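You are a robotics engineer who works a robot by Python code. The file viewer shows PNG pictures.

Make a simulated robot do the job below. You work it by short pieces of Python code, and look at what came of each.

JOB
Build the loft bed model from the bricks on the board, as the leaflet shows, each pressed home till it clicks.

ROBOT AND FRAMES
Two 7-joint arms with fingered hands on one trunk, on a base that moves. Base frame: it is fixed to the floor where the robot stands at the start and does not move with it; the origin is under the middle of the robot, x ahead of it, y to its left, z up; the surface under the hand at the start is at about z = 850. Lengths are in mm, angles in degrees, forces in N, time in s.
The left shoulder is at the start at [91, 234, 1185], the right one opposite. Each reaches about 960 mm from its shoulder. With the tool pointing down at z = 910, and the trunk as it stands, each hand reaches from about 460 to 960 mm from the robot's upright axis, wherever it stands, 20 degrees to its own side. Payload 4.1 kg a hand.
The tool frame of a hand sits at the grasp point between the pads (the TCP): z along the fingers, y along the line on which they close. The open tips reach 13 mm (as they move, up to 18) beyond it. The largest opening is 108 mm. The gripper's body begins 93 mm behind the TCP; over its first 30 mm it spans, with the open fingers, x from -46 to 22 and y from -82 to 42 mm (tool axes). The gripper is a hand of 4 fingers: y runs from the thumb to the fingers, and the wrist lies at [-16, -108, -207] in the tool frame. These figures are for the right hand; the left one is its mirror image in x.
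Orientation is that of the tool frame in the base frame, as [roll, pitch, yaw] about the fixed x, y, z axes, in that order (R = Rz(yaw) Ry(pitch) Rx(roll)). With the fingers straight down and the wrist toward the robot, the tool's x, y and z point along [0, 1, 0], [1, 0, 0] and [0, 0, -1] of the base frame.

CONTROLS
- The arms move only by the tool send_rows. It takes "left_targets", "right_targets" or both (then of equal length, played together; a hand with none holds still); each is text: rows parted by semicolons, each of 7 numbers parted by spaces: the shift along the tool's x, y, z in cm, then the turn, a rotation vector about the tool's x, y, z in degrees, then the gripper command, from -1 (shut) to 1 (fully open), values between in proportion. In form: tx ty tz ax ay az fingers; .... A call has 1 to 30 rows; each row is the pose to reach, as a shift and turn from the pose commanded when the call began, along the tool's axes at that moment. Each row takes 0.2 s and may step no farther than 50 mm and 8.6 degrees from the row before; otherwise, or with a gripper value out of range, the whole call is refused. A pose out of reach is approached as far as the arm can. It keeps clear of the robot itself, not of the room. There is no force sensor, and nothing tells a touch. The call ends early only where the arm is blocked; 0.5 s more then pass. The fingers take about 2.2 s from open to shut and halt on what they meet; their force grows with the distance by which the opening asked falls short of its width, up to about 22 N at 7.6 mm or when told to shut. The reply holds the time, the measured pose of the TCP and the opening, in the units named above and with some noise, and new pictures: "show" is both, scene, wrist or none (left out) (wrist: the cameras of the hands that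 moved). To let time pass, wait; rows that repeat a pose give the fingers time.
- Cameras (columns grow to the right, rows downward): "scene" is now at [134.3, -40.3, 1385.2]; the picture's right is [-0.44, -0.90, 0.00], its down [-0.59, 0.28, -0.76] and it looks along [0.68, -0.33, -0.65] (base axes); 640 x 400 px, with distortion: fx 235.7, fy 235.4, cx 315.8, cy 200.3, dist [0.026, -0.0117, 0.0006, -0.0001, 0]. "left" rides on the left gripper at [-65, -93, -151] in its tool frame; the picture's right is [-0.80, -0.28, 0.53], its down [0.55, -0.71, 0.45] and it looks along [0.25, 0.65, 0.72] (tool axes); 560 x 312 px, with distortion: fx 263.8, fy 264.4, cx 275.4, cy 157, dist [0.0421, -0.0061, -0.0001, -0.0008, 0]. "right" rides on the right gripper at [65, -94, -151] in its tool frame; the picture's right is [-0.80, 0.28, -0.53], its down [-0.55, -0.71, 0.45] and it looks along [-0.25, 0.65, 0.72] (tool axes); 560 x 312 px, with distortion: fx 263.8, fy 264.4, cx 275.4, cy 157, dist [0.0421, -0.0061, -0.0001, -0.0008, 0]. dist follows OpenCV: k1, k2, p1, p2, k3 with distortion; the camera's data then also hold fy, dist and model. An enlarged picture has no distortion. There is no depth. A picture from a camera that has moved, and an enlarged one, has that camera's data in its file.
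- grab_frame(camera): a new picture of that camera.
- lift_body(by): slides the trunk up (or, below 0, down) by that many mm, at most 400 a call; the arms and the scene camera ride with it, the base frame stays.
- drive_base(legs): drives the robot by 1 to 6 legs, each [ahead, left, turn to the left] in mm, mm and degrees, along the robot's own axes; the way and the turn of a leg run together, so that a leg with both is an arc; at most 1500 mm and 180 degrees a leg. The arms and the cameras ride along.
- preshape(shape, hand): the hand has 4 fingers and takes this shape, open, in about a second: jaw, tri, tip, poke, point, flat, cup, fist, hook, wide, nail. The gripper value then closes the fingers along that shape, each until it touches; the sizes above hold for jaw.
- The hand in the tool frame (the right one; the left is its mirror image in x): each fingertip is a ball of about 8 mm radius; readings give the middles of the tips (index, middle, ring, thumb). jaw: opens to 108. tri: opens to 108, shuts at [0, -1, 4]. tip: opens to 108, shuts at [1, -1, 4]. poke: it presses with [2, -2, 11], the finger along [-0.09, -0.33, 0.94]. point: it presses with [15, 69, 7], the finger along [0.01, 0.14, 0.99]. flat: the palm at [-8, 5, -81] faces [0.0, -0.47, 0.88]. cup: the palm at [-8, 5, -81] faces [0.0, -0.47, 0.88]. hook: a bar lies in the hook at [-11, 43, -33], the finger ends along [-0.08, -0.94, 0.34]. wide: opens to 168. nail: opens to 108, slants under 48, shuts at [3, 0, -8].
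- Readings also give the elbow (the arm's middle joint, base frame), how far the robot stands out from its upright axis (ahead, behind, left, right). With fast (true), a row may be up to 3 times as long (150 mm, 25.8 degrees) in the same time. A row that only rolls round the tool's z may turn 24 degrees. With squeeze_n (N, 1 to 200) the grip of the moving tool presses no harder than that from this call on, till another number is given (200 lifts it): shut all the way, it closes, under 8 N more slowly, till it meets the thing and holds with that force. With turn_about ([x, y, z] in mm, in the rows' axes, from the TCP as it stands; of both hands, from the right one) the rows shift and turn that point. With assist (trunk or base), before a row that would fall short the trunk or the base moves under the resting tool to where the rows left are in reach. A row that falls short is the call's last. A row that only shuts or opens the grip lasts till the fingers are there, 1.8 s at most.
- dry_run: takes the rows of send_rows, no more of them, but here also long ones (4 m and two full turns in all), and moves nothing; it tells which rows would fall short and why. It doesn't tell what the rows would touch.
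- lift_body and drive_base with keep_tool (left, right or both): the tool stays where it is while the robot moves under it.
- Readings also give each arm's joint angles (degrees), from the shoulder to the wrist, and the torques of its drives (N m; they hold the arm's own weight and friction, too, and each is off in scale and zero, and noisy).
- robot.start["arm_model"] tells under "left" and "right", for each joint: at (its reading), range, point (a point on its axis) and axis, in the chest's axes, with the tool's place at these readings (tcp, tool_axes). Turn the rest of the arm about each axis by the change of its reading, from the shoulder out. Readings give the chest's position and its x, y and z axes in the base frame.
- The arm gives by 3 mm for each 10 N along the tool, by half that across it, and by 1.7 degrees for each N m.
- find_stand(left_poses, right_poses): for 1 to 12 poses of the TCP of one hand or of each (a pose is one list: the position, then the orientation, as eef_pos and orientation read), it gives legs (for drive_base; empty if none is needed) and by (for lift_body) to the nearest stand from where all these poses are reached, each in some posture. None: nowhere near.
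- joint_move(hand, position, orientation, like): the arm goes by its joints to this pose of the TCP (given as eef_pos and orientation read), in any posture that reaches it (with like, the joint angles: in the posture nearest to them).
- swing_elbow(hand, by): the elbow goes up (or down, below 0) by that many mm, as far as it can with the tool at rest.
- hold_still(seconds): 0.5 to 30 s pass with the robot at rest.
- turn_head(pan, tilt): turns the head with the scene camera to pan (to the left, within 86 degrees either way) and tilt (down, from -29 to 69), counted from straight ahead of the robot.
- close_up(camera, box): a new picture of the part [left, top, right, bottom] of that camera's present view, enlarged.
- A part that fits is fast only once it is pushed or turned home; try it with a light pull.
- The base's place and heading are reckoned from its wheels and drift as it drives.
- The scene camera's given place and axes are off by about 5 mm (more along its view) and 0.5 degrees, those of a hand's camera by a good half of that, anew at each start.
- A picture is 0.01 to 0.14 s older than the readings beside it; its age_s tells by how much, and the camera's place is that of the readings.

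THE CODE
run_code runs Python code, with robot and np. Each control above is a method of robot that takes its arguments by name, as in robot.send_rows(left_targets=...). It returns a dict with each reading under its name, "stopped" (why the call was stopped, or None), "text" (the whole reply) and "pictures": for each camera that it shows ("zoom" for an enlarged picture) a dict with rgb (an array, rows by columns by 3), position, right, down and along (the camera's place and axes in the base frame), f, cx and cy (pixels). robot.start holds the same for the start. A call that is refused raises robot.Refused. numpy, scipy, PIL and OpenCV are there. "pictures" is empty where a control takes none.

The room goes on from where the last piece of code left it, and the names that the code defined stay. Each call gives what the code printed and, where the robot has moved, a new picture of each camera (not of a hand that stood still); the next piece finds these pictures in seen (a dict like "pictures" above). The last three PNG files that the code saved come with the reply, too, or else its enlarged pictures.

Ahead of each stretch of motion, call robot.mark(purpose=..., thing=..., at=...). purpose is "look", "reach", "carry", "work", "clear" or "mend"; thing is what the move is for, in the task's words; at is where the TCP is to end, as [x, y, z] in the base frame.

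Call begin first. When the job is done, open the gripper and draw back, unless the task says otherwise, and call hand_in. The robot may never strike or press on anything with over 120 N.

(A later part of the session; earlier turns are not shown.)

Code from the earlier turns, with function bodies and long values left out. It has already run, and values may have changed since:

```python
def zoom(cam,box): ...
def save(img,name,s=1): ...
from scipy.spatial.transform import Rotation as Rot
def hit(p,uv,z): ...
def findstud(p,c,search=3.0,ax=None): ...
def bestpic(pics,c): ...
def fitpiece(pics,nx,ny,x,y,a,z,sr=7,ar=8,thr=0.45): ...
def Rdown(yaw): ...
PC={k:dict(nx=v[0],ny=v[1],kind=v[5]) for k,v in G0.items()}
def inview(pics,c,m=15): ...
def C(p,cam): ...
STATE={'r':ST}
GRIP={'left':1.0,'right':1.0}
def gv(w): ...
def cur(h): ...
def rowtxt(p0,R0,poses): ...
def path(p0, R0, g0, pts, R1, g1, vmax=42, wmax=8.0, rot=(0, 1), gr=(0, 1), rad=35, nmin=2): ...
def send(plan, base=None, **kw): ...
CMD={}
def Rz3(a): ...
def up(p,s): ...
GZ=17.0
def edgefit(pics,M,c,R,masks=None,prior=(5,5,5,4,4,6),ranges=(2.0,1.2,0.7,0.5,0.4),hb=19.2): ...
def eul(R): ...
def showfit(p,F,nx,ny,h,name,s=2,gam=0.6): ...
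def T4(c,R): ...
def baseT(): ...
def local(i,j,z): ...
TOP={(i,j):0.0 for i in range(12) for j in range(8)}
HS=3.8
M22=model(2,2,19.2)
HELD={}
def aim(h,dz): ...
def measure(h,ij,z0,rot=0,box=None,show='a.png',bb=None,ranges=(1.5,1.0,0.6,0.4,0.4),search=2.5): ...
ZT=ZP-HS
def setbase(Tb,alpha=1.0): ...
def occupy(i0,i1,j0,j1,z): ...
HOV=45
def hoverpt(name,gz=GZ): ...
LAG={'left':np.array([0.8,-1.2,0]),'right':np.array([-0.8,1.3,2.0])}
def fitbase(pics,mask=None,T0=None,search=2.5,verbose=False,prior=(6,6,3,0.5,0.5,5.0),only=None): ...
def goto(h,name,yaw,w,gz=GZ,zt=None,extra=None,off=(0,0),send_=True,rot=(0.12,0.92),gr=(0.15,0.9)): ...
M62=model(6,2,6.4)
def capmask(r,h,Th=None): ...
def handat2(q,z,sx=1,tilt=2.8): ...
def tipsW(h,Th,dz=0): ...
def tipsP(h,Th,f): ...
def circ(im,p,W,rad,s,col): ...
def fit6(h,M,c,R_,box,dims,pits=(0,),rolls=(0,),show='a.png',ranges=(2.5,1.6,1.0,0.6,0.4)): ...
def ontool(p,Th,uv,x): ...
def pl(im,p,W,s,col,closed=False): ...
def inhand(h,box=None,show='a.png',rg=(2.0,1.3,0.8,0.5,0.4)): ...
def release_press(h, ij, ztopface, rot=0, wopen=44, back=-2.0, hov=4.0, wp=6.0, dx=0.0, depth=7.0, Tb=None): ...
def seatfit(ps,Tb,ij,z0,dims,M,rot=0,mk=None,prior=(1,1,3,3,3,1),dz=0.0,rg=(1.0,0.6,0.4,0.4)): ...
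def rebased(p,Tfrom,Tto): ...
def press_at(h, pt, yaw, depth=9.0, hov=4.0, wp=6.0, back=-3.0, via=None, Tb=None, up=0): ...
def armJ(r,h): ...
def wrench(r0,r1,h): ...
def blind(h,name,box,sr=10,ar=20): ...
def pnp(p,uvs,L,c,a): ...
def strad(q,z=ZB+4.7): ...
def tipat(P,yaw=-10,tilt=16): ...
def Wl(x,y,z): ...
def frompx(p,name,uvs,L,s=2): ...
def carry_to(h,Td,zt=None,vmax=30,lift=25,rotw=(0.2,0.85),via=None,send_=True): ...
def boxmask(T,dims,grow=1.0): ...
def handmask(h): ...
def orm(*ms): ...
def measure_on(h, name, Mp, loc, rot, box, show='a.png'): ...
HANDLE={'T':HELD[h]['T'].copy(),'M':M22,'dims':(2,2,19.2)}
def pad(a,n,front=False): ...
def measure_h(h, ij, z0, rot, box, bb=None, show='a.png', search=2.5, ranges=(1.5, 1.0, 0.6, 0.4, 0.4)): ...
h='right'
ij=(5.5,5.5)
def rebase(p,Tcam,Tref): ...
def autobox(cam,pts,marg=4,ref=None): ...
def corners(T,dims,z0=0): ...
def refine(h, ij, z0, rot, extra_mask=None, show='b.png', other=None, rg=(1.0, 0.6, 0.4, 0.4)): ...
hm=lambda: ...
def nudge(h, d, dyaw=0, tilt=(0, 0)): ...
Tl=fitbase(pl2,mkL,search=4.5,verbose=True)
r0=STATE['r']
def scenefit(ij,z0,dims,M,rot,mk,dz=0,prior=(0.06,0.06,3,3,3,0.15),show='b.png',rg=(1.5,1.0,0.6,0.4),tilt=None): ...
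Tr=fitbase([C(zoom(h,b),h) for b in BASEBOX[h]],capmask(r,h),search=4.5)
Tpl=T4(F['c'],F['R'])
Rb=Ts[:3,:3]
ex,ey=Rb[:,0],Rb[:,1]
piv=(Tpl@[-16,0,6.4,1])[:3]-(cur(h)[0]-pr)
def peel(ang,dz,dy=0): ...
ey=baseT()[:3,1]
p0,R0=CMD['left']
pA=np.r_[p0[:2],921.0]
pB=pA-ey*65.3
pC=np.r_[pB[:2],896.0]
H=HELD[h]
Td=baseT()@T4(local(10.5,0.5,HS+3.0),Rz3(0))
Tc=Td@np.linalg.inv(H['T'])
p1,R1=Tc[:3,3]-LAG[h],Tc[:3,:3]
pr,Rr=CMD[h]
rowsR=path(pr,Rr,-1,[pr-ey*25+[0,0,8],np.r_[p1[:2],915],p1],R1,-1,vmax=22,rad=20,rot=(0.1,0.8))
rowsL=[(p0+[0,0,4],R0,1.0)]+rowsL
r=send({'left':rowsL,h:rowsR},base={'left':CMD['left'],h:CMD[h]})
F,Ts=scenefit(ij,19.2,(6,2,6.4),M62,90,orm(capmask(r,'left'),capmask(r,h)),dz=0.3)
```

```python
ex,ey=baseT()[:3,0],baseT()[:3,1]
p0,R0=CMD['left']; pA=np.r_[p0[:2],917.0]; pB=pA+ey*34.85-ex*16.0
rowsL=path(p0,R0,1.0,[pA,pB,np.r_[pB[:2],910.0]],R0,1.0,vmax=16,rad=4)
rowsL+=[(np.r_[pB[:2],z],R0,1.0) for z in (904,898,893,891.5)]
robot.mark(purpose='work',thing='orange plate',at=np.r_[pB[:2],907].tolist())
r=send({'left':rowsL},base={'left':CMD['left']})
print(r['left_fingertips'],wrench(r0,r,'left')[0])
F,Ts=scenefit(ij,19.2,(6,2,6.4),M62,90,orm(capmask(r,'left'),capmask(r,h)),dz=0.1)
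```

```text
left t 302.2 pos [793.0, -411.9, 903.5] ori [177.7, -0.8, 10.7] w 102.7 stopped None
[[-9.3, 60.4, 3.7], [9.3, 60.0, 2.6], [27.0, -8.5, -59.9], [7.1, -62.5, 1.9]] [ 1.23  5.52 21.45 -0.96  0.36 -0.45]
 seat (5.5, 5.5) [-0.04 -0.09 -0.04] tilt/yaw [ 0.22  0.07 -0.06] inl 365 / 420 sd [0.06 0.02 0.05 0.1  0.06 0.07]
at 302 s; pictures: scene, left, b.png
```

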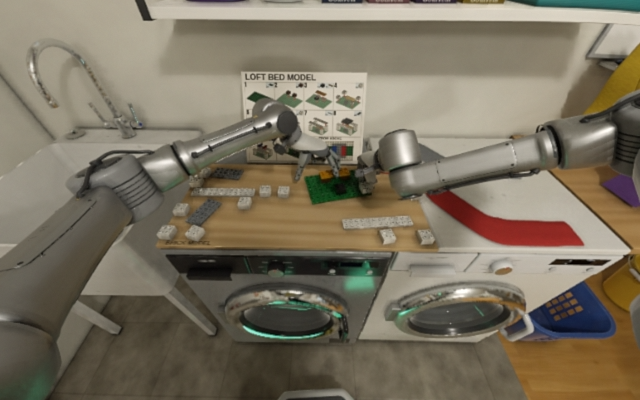

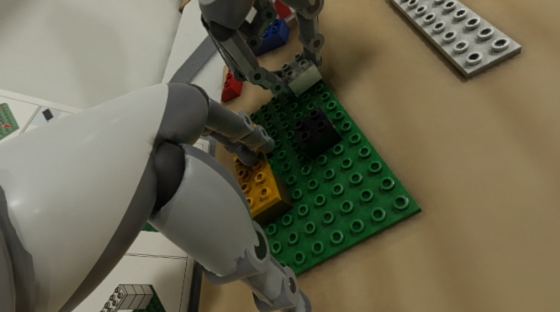

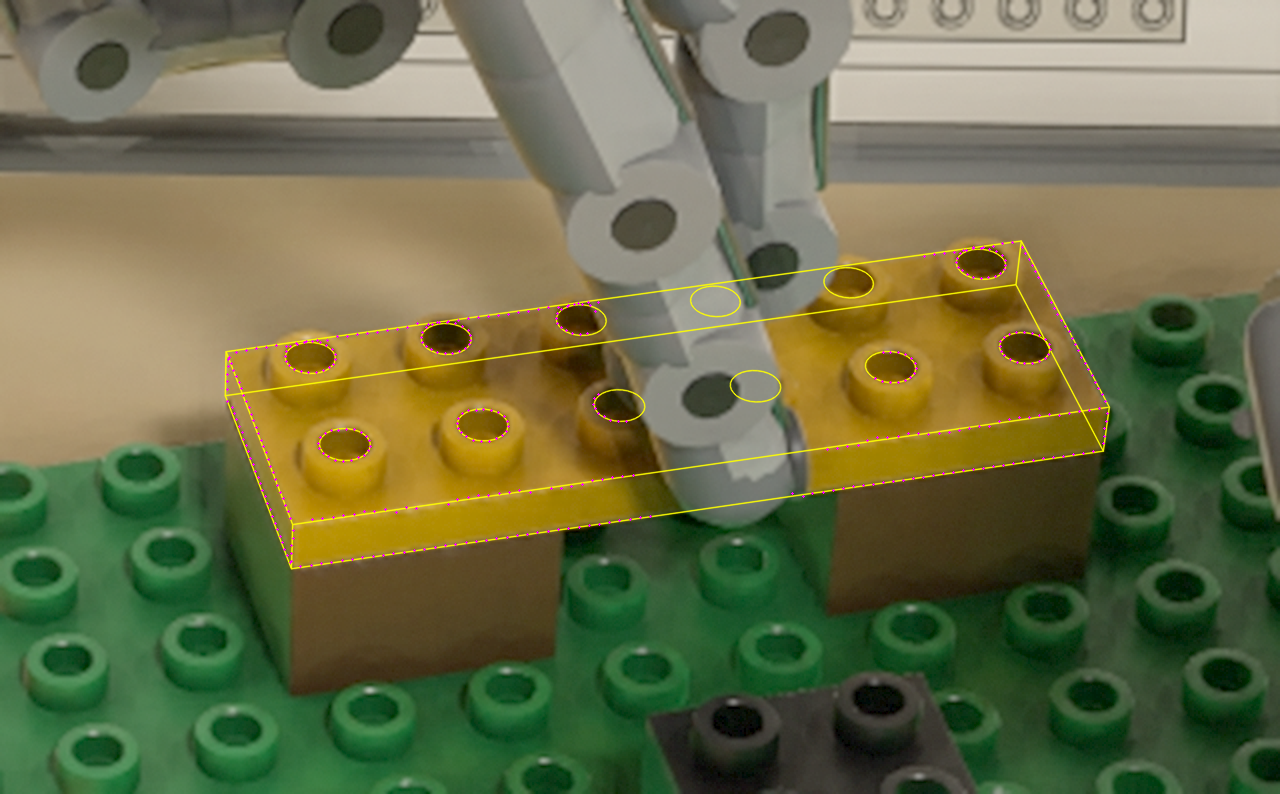

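```python
occupy(3,8,5,6,25.6)
def refine(h,ij,z0,rot,extra_mask=None,show='b.png',cams=('scene',),rg=(1.2,0.8,0.5,0.4)):
    # joint fit of the held piece: the hand's own pictures plus other cameras, each tied to the base plate
    H=HELD[h]; Tb=H['Tb']; r=STATE['r']; o='left' if h=='right' else 'right'; mk=orm(capmask(r,h,H['Th']),capmask(r,o))
    if extra_mask: mk=orm(mk,extra_mask)
    m3=orm(mk,boxmask(H['Tp'],H['dims'])); pics=list(H['ps'])
    for cam in cams:
        ref=C(robot.grab_frame(camera=cam)['pictures'][cam],cam)
        s1=C(zoom(cam,autobox(cam,corners(H['Tp'],H['dims']),7 if cam=='scene' else 20,ref)),cam); s2=C(zoom(cam,autobox(cam,corners(Tb,(8,12,0)),1,ref)),cam)
        Ts=fitbase([s1,s2],m3,T0=Tb,search=4.5)
        if Ts is not None: pics.append(rebase(s1,Ts,Tb))
        else: print(' no base fit in',cam)
    F=edgefit(pics,H['M'],H['Tp'][:3,3],H['Tp'][:3,:3],[mk]*len(pics),ranges=rg,hb=H['dims'][2]); Tp=T4(F['c'],F['R'])
    E=np.linalg.inv(Tb@T4(local(*ij,z0),np.eye(3)))@Tp; err=np.r_[E[:3,3],eul(E[:3,:3]@Rz3(-rot))]
    print(' joint',err[:3].round(2),'tilt/yaw',err[3:].round(2),'inl',F['inl'],'/',F['n'],[len(d[1]) for d in F['data']],'sd',F['sd'].round(2))
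    if show: showfit(pics[len(H['ps'])] if len(pics)>len(H['ps']) else pics[-1],F,*H['dims'],show)
    H.update(Tp=Tp,err=err,jp=pics,Fj=F); return err
ij=(10.5,0.5)
err=measure(h,ij,0,0,bb=[[90,60,220,180],[170,110,300,240]],search=4.5)
err=refine(h,ij,0,0); err=refine(h,ij,0,0,cams=('left','scene'),show='c.png')
```

```text
base n 42 med 0.042 shift [-0. -0.  0.  0.  0.  0.]
  base moved [ 1.7 -1.8  1.3] [-0.04 -0.07 -0.36]
 off [-0.68  2.2   6.49] tilt/yaw [ 0.09 -0.24  1.22] inl 150 / 160 slip [ 0.16 -0.74 -0.15] inhand [ 2.7 -2.9 16.1] lag cam [-0.2  1.1  3.2] read [-0.1 -0.5  2. ] w 13.0
 joint [-0.54  2.11  6.25] tilt/yaw [ 0.26 -0.28  1.24] inl 269 / 295 [159, 136] sd [0.11 0.05 0.13 0.11 0.13 0.09]
 joint [-0.18  1.88  5.82] tilt/yaw [ 0.03 -0.32  1.27] inl 438 / 476 [159, 181, 136] sd [0.03 0.02 0.03 0.09 0.1  0.08]
at 302 s; pictures: a.png, b.png, c.png
```

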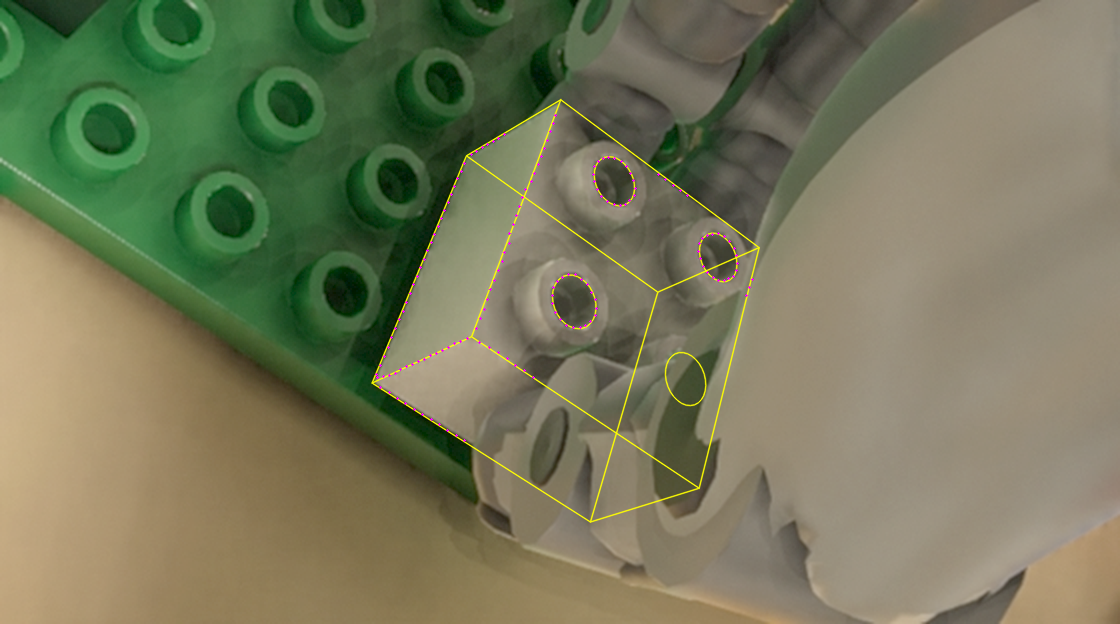

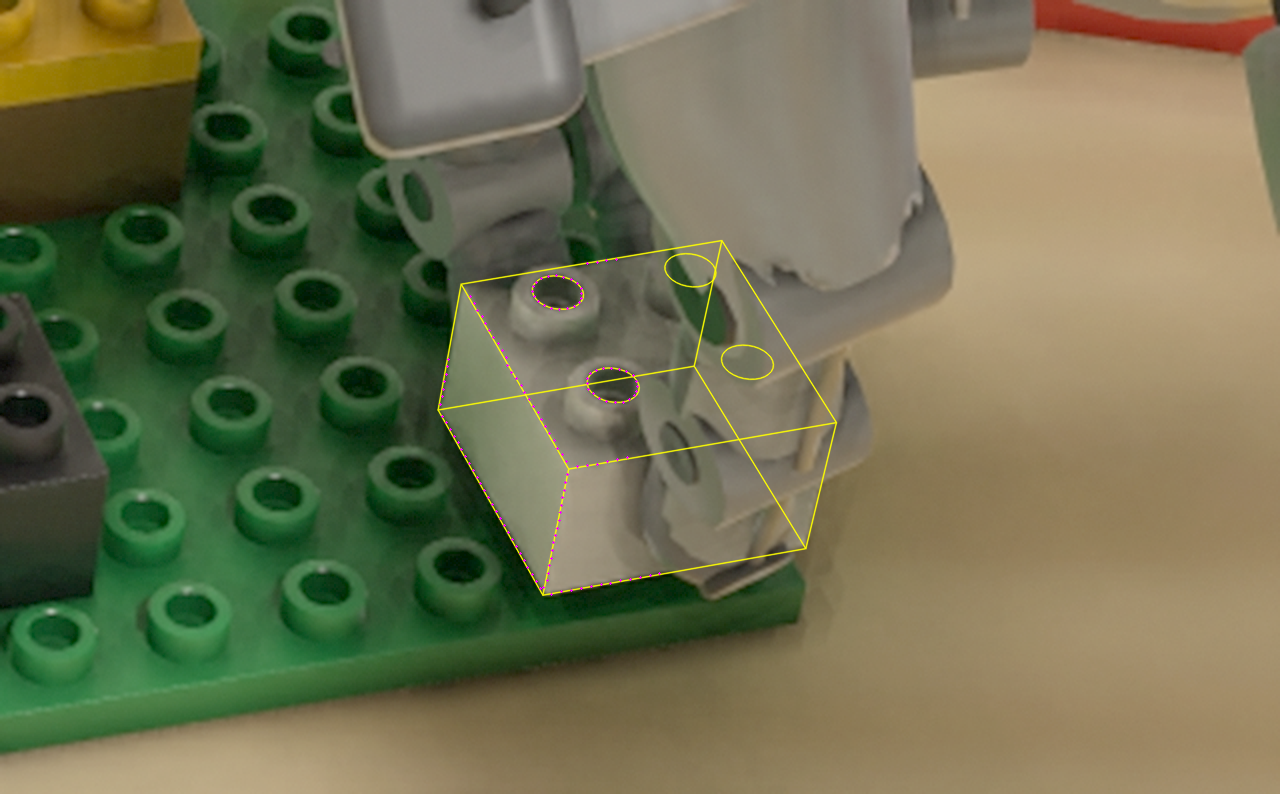

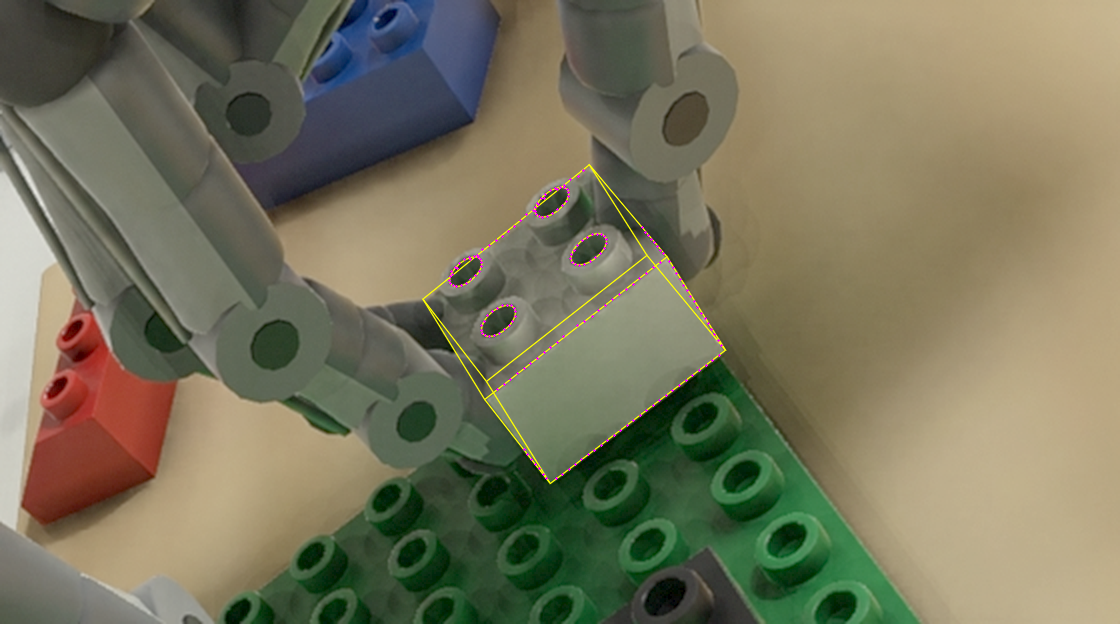

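```python
def seat(h,zend=-0.3,zc=HS+1.2,thing='white brick'):
    p1,R1=aim(h,zc); p2,R2=aim(h,zend); g=GRIP[h]; p0,R0=CMD[h]
    robot.mark(purpose='carry',thing=thing,at=(p2+LAG[h]).tolist())
    rows=path(p0,R0,g,[p1],R1,g,vmax=4,wmax=3,nmin=1)+[(p1+(p2-p1)*t,R1,g) for t in (0.15,0.55,1.0)]
    return send({h:rows},base={h:CMD[h]})
r0=STATE['r']; r=seat(h); print(wrench(r0,r,h)[0])
BBR=[[90,60,220,180],[170,110,300,240]]
err=measure(h,ij,0,0,bb=BBR,search=4.5,show=None); err=refine(h,ij,0,0,cams=('left','scene'),show='c.png')
```

```text
right t 303.5 pos [759.3, -562.7, 886.2] ori [177.1, 6.4, 99.5] w 12.5 stopped None
[ 3.65  1.7   6.59 -0.22  0.58 -0.04]
 base n 40 med 0.047 shift [-0.  0.  0. -0. -0. -0.]
  base moved [ 2.4 -4.4  0.2] [-0.1  -0.13 -0.35]
 off [0.33 3.34 4.37] tilt/yaw [-0.31  0.45  1.31] inl 144 / 164 slip [ 0.09  0.1  -1.32] inhand [ 2.8 -2.8 14.7] lag cam [0.8 1.3 4.8] read [0.5 1.4 3.6] w 12.5
 joint [0.6  3.28 3.98] tilt/yaw [-0.21  0.27  1.37] inl 433 / 479 [160, 185, 134] sd [0.03 0.03 0.03 0.09 0.11 0.09]
at 304 s; pictures: scene, right, c.png
```

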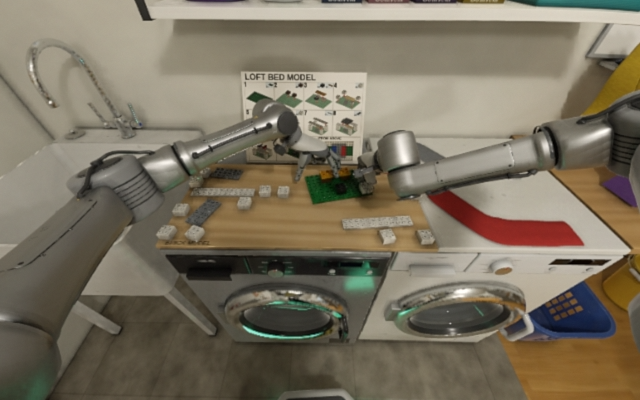

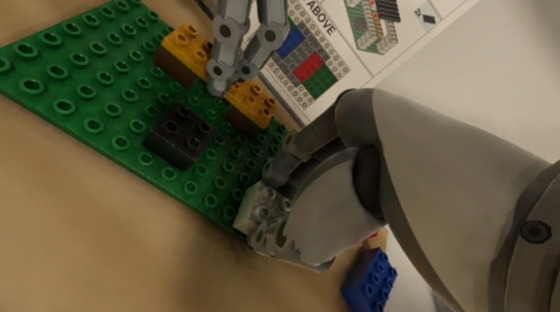

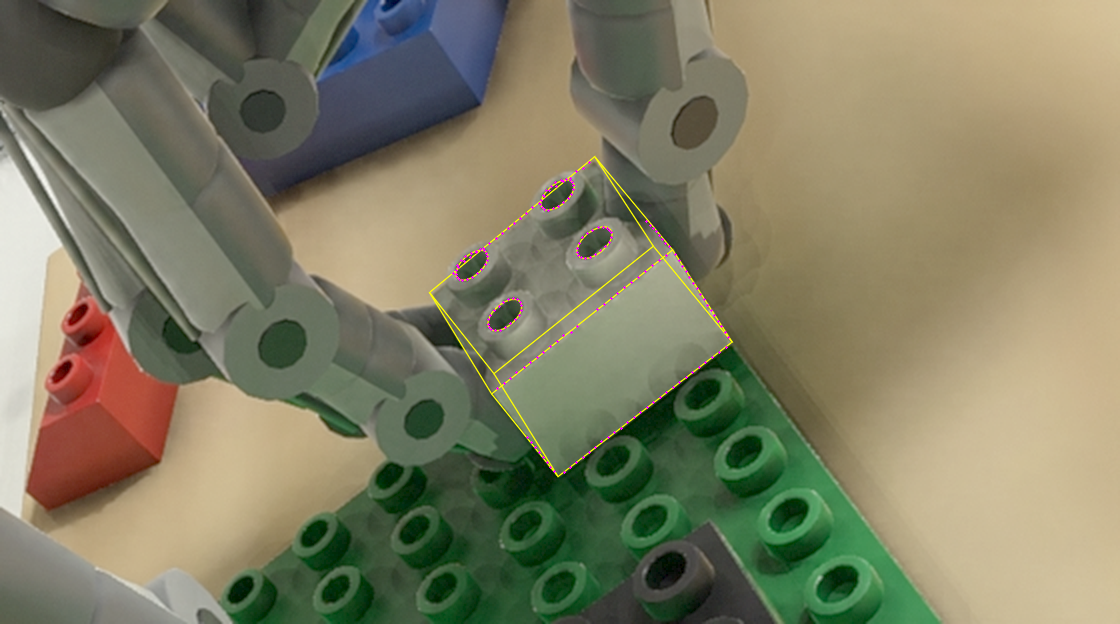

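```python
def dry(h,rows):
    o=robot.dry_run(**{h+'_targets':rowtxt(*CMD[h],rows[:30])}); print(len(rows),o['text'][:400])
print(PC['W5'],HOV,GZ)
rowsL=goto('left','W5',PC['W5']['a']-90,54,zt=945,send_=False); dry('left',rowsL)
```

```text
{'nx': 2, 'ny': 2, 'kind': 'b', 'x': np.float64(610.6751244603036), 'y': np.float64(-85.13803738833099), 'a': np.float64(-22.746099047058152)} 45 17.0
15 every row is in reach
left fingertips at the last pose, as now bent (base frame): [[578.0, -138.0, 918.0], [596.0, -147.0, 919.0], [639.0, -88.0, 982.0], [642.0, -31.0, 920.0]]
at 304 s; pictures: scene
```

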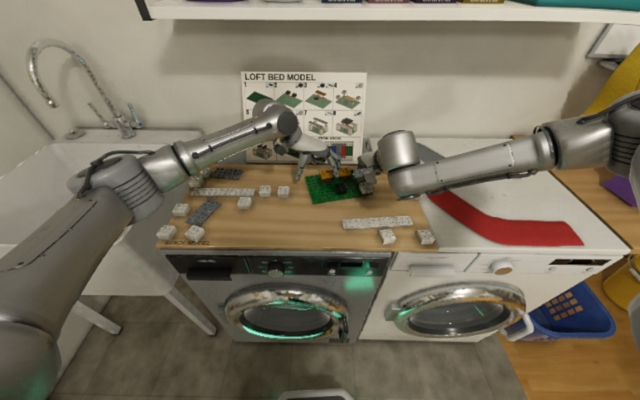

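```python
p1,R1=nudge(h,[-0.5,-3.2,4.3],-1.3); p0,R0=CMD[h]
rowsR=[(p0+[0,0,4.0],R0,-1),(p0+[0,0,4.3],R0,-1),((p1+p0)/2+[0,0,2.15],R1,-1),(p1,R1,-1)]
robot.mark(purpose='reach',thing='white brick',at=hoverpt('W5').tolist())
r=send({'left':rowsL,h:rowsR},base={'left':CMD['left'],h:CMD[h]})
setbase(HELD[h]['Tb'])
err=measure(h,ij,0,0,bb=BBR,search=4.5,show=None); err=refine(h,ij,0,0,cams=('scene',),show='c.png')
```

```text
left t 307.2 pos [609.8, -84.5, 922.8] ori [-180.0, -0.2, -22.7] w 53.7 stopped None
right t 307.2 pos [758.7, -567.6, 888.8] ori [177.3, 6.4, 98.1] w 12.5 stopped None
Traceback (most recent call last):
  File "code203", line 6, in <module>
    err=measure(h,ij,0,0,bb=BBR,search=4.5,show=None); err=refine(h,ij,0,0,cams=('scene',),show='c.png')
  File "code39", line 23, in measure
    Td=Tb@T4(local(*ij,z0),Rz3(rot)); E=np.linalg.inv(Tb@T4(local(*ij,z0),np.eye(3)))@Tp
       ~~^~~~~~~~~~~~~~~~~~~~~~~~~~~
ValueError: matmul: Input operand 0 does not have enough dimensions (has 0, gufunc core with signature (n?,k),(k,m?)->(n?,m?) requires 1)
at 309 s; pictures: scene, right, left, 791_zoom.png, 792_zoom.png, 793_zoom.png
```

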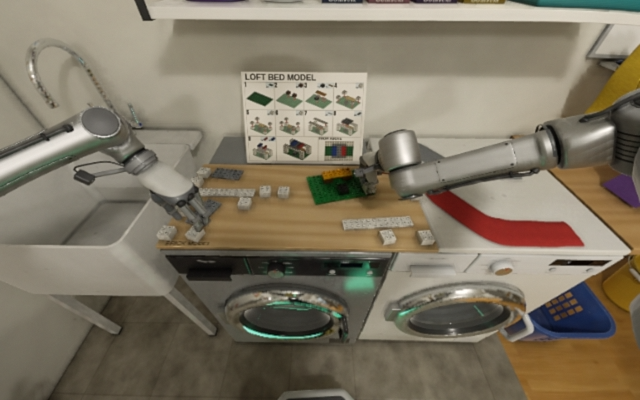

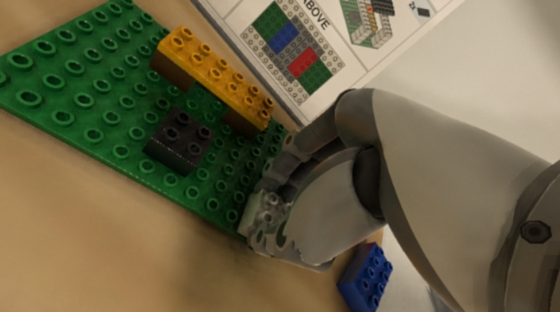

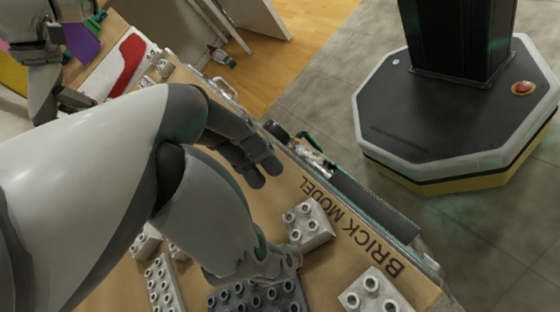

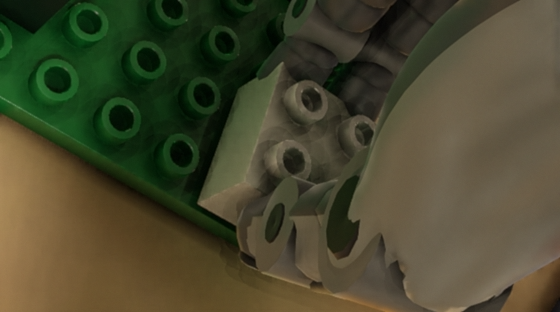

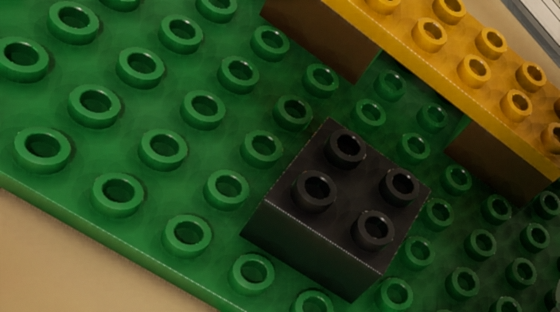

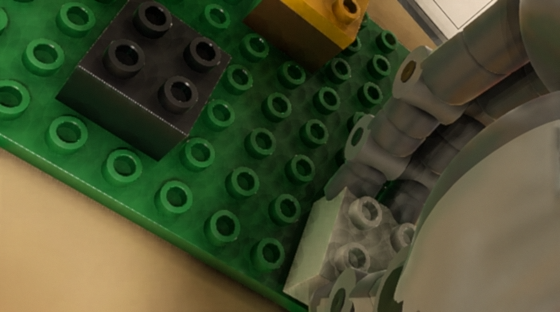

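```python
def findbase(pics,mask=None,span=6,upd=True):
    B=baseT(); best=None
    for dx,dy in [(0,0)]+[(a,b) for a in(-span,0,span) for b in(-span,0,span) if (a or b)]:
        T0=B.copy(); T0[:2,3]+=[dx,dy]; T=fitbase(pics,mask,T0=T0,search=3.5)
        if T is None: continue
        n=0
        for (i,j),z in TOP.items():
            if z is None: continue
            c=(T@np.r_[local(i,j,z+HS),1])[:3]; p=bestpic(pics,c)
            if p is None or not inview([p],c,12): continue
            f=findstud(p,c,0.5); n+=bool(f and f[1]>0.55)
        if best is None or n>best[0]: best=(n,T)
        if n>25: break
    n,T=best; print(' base',n,T[:3,3].round(1),eul(T[:3,:3]).round(2),'moved',(T[:3,3]-B[:3,3]).round(1))
    if upd: setbase(T)
    return T
def scenebase(upd=True,span=6):
    r=STATE['r']; ref=C(robot.grab_frame(camera='scene')['pictures']['scene'],'scene')
    s2=C(zoom('scene',autobox('scene',corners(baseT(),(8,12,40)),5,ref)),'scene')
    T=findbase([s2],orm(capmask(r,'left'),capmask(r,'right')),span,upd); return T,s2
T,s2=scenebase(); save((255*(up(s2,2)/255.)**0.7).astype(np.uint8),'b.png')
F,Th=inhand(h,rg=(3.0,2.0,1.3,0.8,0.5,0.4)); print(eul(HELD[h]['T'][:3,:3]))
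err=measure(h,ij,0,0,bb=BBR,search=4.5,show='a.png'); err=refine(h,ij,0,0,cams=('scene',),show='c.png')
```

```text
base 60 [ 788.3 -472.1  868. ] [-0.04 -0.04 11.34] moved [-2.1  6.   0.2]
 pose [ 752.1 -566.3   14.4] [-1.9  9.9  7.4] 83 / 138 lag [0.8 0.3 1.9]
 tips [[19.8, 7.4, 13.1], [20.9, -10.2, 13.9], [-13.0, -3.8, 5.9]]
 inhand [ 3.25 -8.11 12.39]
[-175.29  -12.85   89.71]
Traceback (most recent call last):
  File "code204", line 23, in <module>
    err=measure(h,ij,0,0,bb=BBR,search=4.5,show='a.png'); err=refine(h,ij,0,0,cams=('scene',),show='c.png')
  File "code39", line 23, in measure
    Td=Tb@T4(local(*ij,z0),Rz3(rot)); E=np.linalg.inv(Tb@T4(local(*ij,z0),np.eye(3)))@Tp
       ~~^~~~~~~~~~~~~~~~~~~~~~~~~~~
ValueError: matmul: Input operand 0 does not have enough dimensions (has 0, gufunc core with signature (n?,k),(k,m?)->(n?,m?) requires 1)
at 319 s; pictures: b.png, a.png
```

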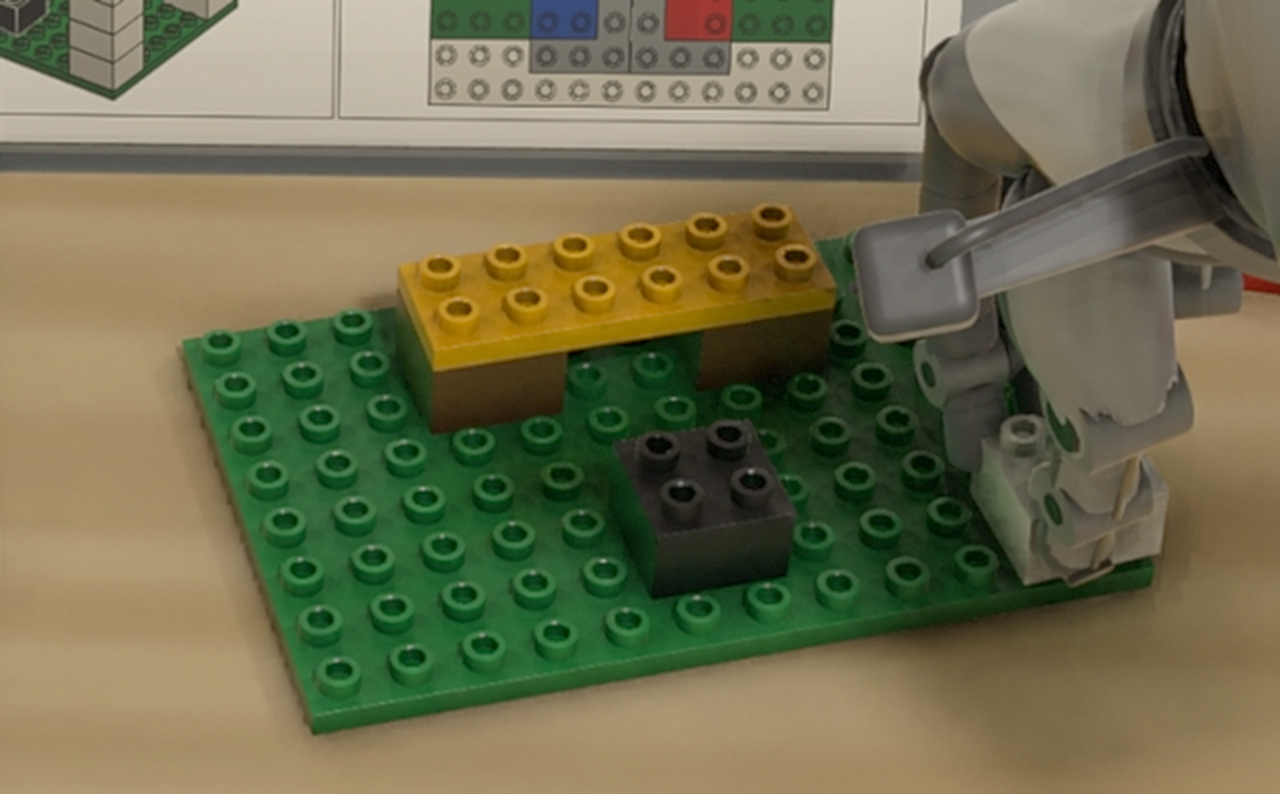

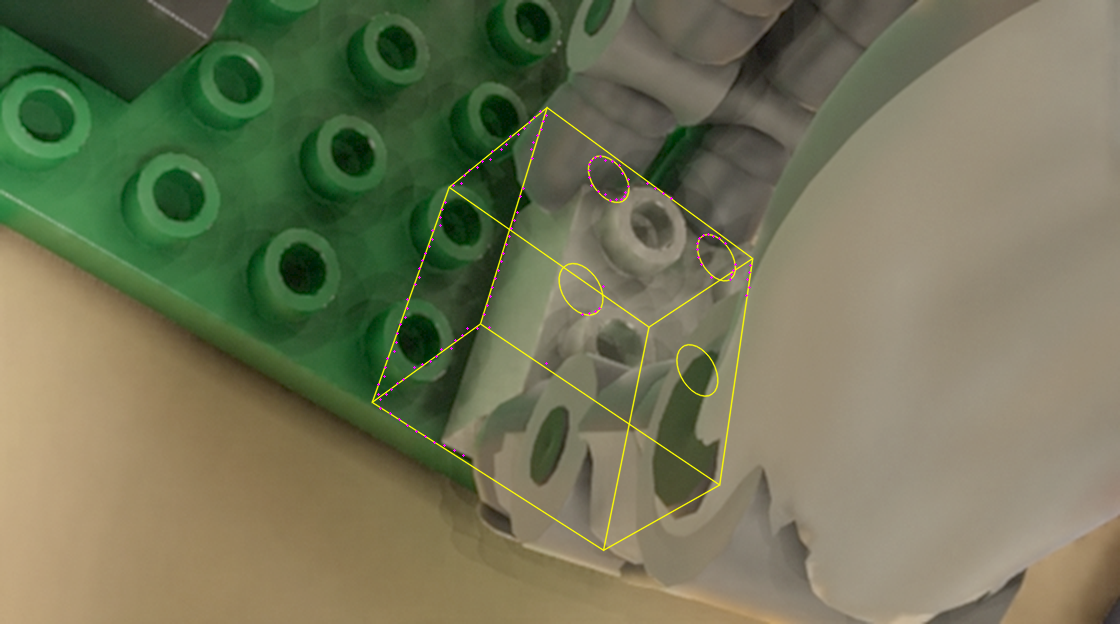

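```python
pa=C(zoom(h,[200,160,320,280]),h); sb=C(zoom('scene',[348,172,388,202]),'scene')
save((255*(up(pa,2)/255.)**0.6).astype(np.uint8),'a.png'); save((255*(up(sb,2)/255.)**0.6).astype(np.uint8),'b.png')
```

```text
at 320 s; pictures: a.png, b.png
```

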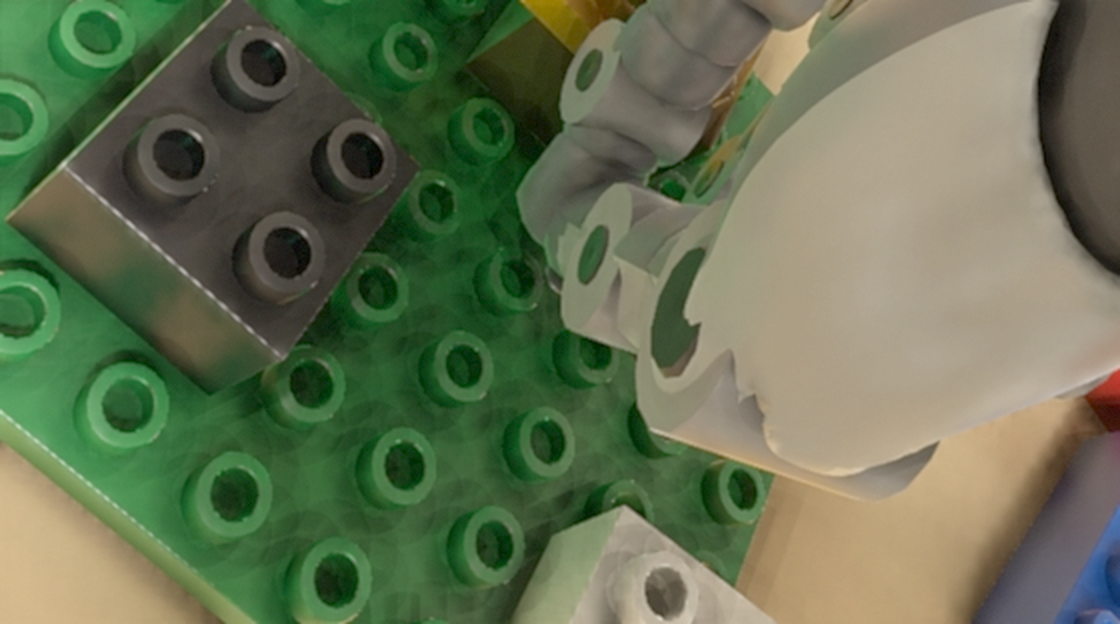

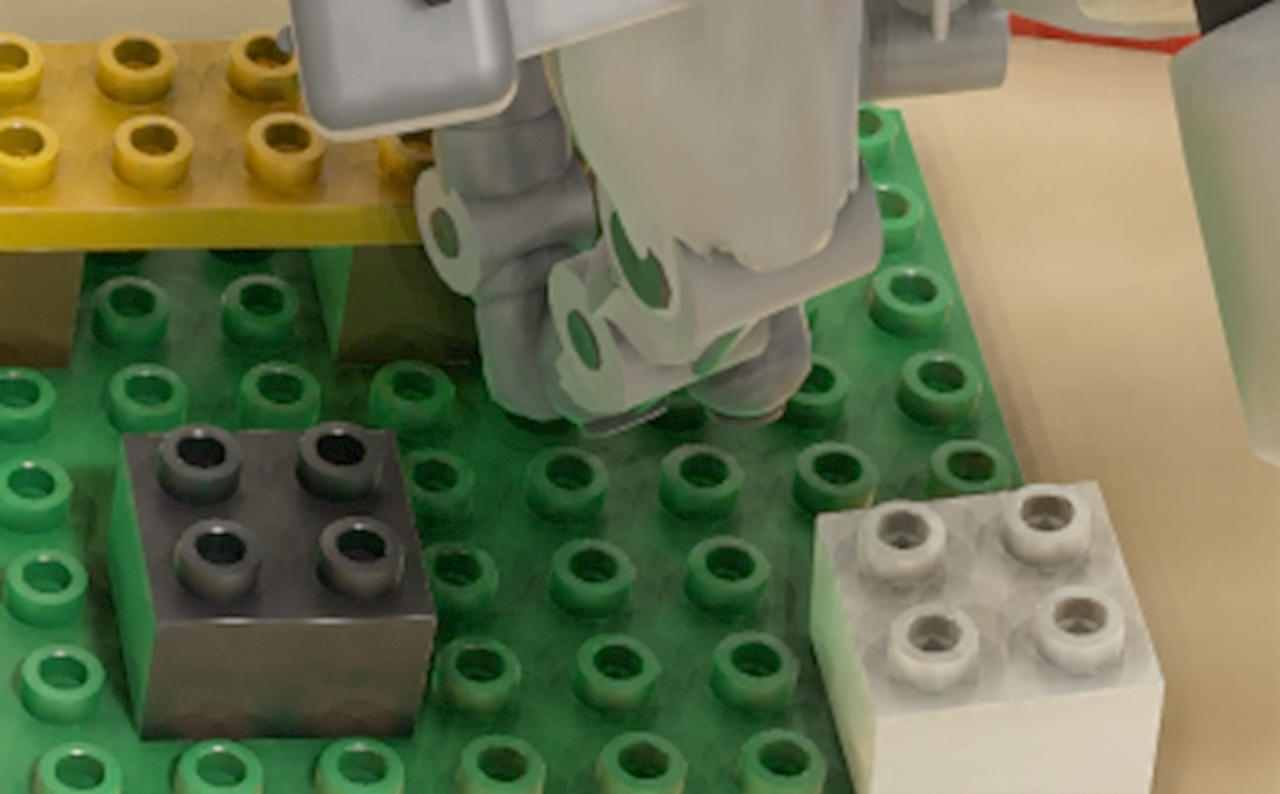

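```python
sb=C(zoom('scene',[290,150,440,250]),'scene'); save((255*(up(sb,2)/255.)**0.7).astype(np.uint8),'b.png')
save(robot.grab_frame(camera='right')['pictures']['right']['rgb'],'a.png',2)
r=robot.grab_frame(camera='scene'); print({k:v for k,v in r.items() if k.startswith('right')})
```

```text
{}
at 320 s; pictures: b.png, a.png
```

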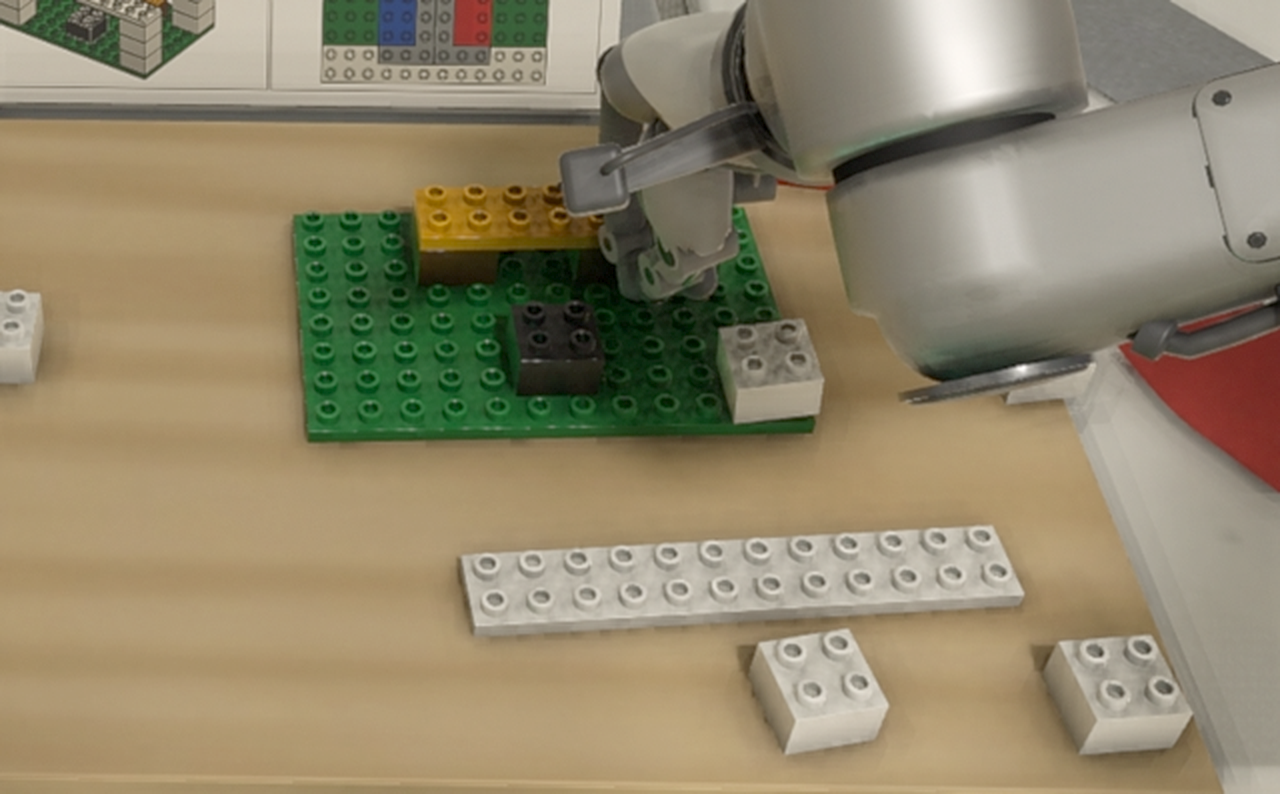

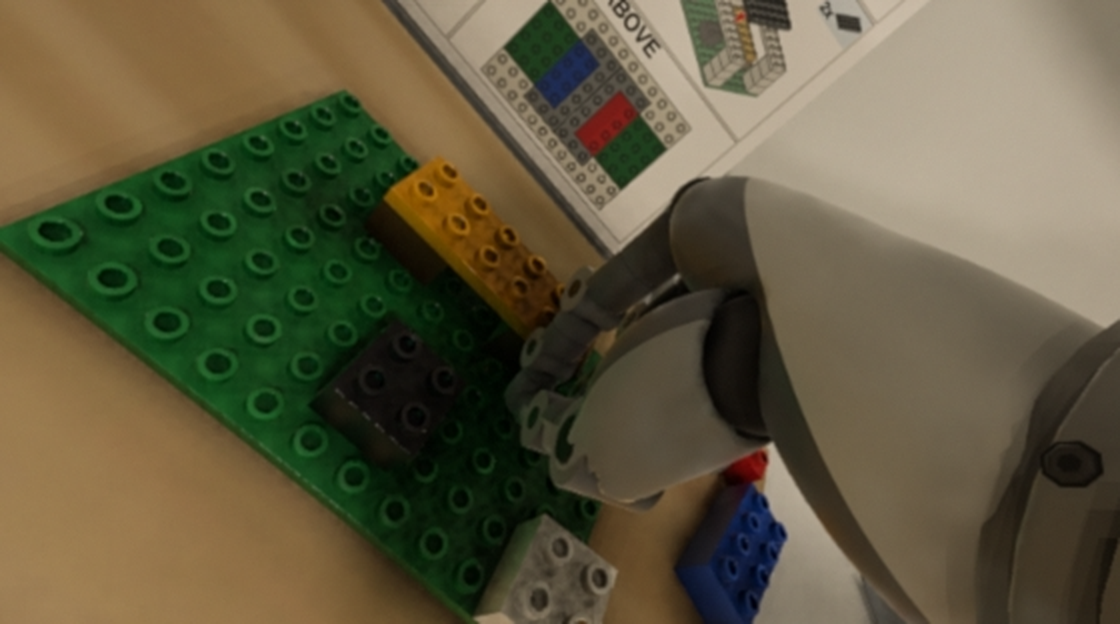

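```python
q=[hit(sb,(np.array(u)+0.5)/2-0.5,ZT) for u in [(294,214),(307,431),(814,420)]]; q=[np.ravel(x) for x in q]; print(q)
ey_=(q[1]-q[2]); a=np.degrees(np.arctan2(ey_[1],ey_[0]))-90; c=(q[0]+q[2])/2
PC['BASE'].update(x=c[0],y=c[1],a=a); print(c,a)
STATE['r']=STATE['r']
T=findbase([C(zoom('scene',autobox('scene',corners(baseT(),(8,12,30)),3)),'scene')],None,span=3)
psR=[C(zoom(h,b),h) for b in ([20,60,200,220],[150,140,310,300])]
Tr=fitbase(psR,None,search=4.5,verbose=True)
pw=C(zoom(h,[225,245,320,312]),h); sw=C(zoom('scene',[365,180,395,205]),'scene')
c=(T@np.r_[local(10.6,0.6,HS),1])[:3]
f=fitpiece([sw],2,2,c[0],c[1],3,ZT+HS+19.2+HS,sr=7,ar=12,thr=0.35); print({k:np.round(f[k],2) for k in('x','y','a','n','rms')})
F=edgefit([sw,rebase(pw,Tr,T)],M22,[f['x'],f['y'],T[2,3]+HS],Rz3(f['a']),None,ranges=(2,1.3,0.8,0.5,0.4))
E=np.linalg.inv(T@T4(local(10.5,0.5,0),np.eye(3)))@T4(F['c'],F['R']); print(E[:3,3],eul(E[:3,:3]),F['inl'],F['n']); showfit(sw,F,2,2,19.2,'b.png')
```

```text
[array([ 832.54, -428.08,  867.76]), array([ 705.63, -425.22,  867.76]), array([ 703.14, -616.44,  867.76])]
[ 767.84 -522.26  867.76] -0.7440239302674172
 base 65 [ 767.6 -522.6  867.7] [-0.02 -0.15 -0.96] moved [-0.3 -0.3 -0. ]
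 base n 54 med 0.029 shift [ 0.  0. -0. -0. -0. -0.]
  base moved [-0.7  0.7 -0.4] [ 0.01 -0.06 -0.09]
{'x': np.float64(715.9), 'y': np.float64(-598.07), 'a': np.float64(2.99), 'n': np.int64(4), 'rms': np.float64(1.05)}
[-0.11  0.02  2.85] [-7.82 -1.87  0.57] 437 477
at 320 s; pictures: b.png
```

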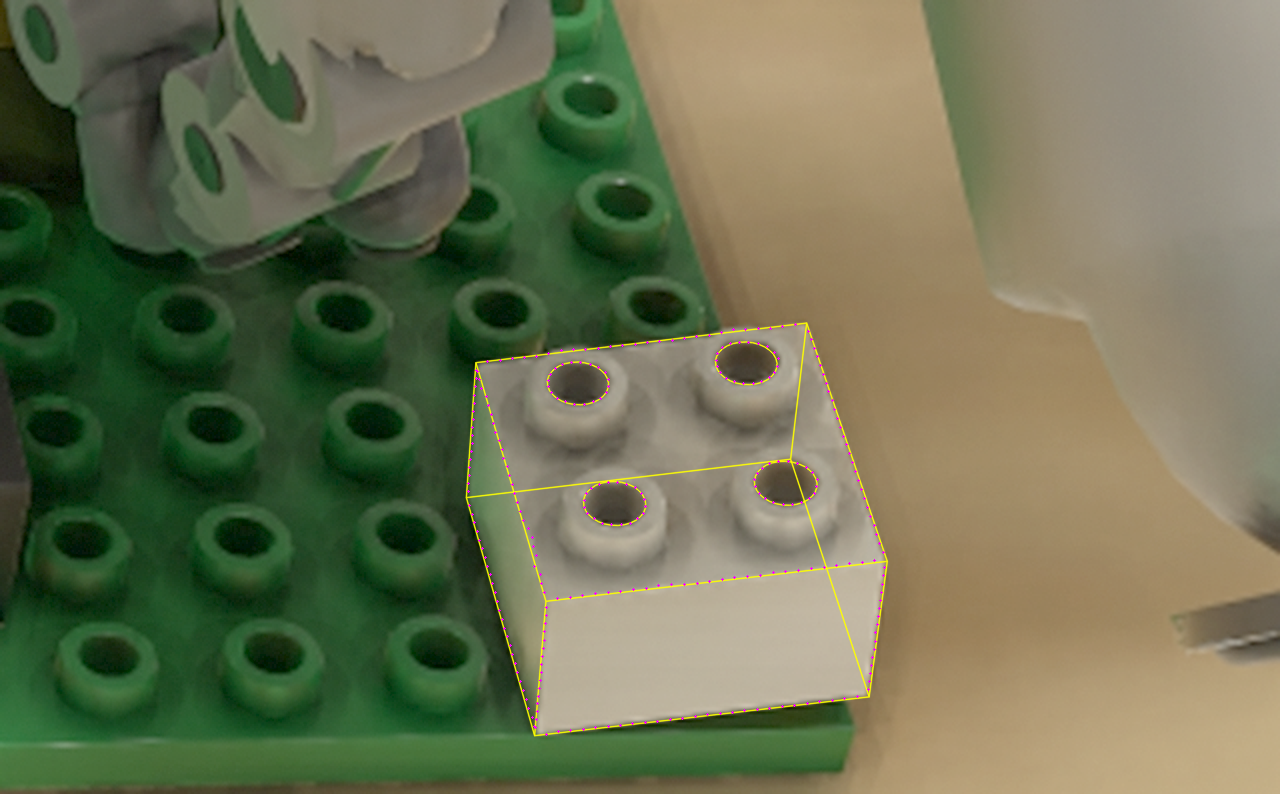

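```python
setbase(Tr); Tb=baseT(); p0,R0=CMD[h]; lag=np.array(LAG[h])
Rb=Rdown(PC['BASE']['a']); pt=(Tb@np.r_[local(10.5,0.5,19.2+2.85+HS),1])[:3]-Tb[:3,1]*1.0
ph=pt+Rb@[0,-4,0]+[0,0,15.5+5]-lag
robot.mark(purpose='mend',thing='white brick',at=(ph+lag).tolist())
rows=path(p0,R0,-1,[p0+[-6,0,26],ph],Rb,gv(26),vmax=14,rad=12,gr=(0.45,1),rot=(0.3,1))+[(ph,Rb,gv(26))]
r=send({h:rows},base={h:CMD[h]},squeeze_n=10); print(r['right_fingertips'])
```

```text
right t 323.4 pos [713.7, -601.8, 913.6] ori [-179.8, -0.1, 89.1] w 24.8 stopped None
[[9.0, 20.7, 4.1], [-10.7, 19.9, 4.7], [-27.1, -7.2, -59.8], [-1.4, -20.9, 3.5]]
at 323 s; pictures: scene, right
```

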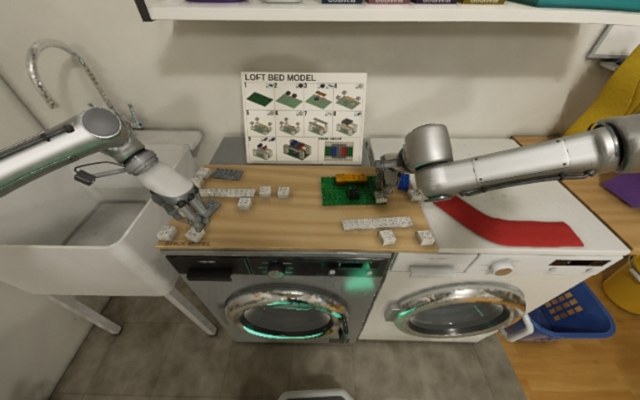

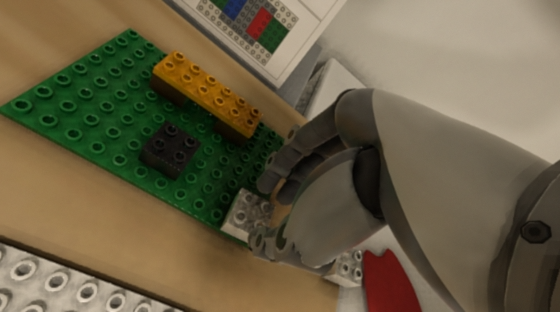

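```python
pt=(Tb@np.r_[local(10.5,0.5,19.2+HS),1])[:3]-Tb[:3,1]*0.5
robot.mark(purpose='work',thing='white brick',at=(pt+[0,0,11]).tolist())
r0=STATE['r']
r=press_at(h,pt,PC['BASE']['a'],depth=9.5,hov=7.5,back=-4); print(wrench(r0,r,h)[0])
def chk(h,ij,z0,dims=(2,2,19.2),M=None,rot=0,dz=0.2,show='b.png',cams=None,rg=(1.5,1.0,0.6,0.4),extra=None,prior=(0.3,0.3,3,3,3,0.5),upd=False):
    # seat of a placed piece, from the scene camera and a hand's camera together
    M=M22 if M is None else M; r=STATE['r']; mk=orm(capmask(r,'left'),capmask(r,'right')); mk=orm(mk,extra) if extra else mk
    B=baseT(); T0=B@T4(local(*ij,z0+dz),Rz3(rot)); pics=[]; Tc={}
    for cam in (cams or (h,'scene')):
        ref=C(robot.grab_frame(camera=cam)['pictures'][cam],cam)
        s1=C(zoom(cam,autobox(cam,corners(T0,dims),7 if cam=='scene' else 20,ref)),cam); s2=C(zoom(cam,autobox(cam,corners(B,(8,12,20)),1,ref)),cam)
        T=fitbase([s1,s2],orm(mk,boxmask(T0,dims)),search=4.5)
        if T is None: print(' no base fit in',cam); continue
        Tc[cam]=T; pics.append(rebase(s1,T,B))
    F=seatfit(pics,B,ij,z0,dims,M,rot,mk,prior=prior,dz=dz,rg=rg)
    print('  base moved',{c:((T[:3,3]-B[:3,3]).round(1).tolist(),round(eul(T[:3,:3])[2]-PC['BASE']['a'],2)) for c,T in Tc.items()})
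    if show: showfit(pics[0],F,*dims,show)
    if upd and Tc: setbase(Tc.get('scene',list(Tc.values())[0]))
    return F,Tc
F,Tc=chk(h,ij,0)
```

```text
right t 326.5 pos [716.4, -599.4, 901.4] ori [179.4, 0.1, 89.1] w 6.8 stopped None
[[8.8, 9.9, 4.1], [-9.9, 7.6, 3.0], [-27.1, -7.2, -59.8], [0.0, -12.6, 3.1]] force ~ 27
[ 5.86  0.42 18.96 -0.5   0.88 -0.27]
 seat (10.5, 0.5) [ 0.   -0.16 -0.29] tilt/yaw [-0.08  0.35 -0.13] inl 257 / 285 sd [0.06 0.04 0.11 0.11 0.14 0.07]
  base moved {'right': ([1.9, 0.1, 0.4], np.float64(0.48)), 'scene': ([2.2, 0.1, 0.0], np.float64(0.53))}
at 327 s; pictures: scene, right, b.png
```

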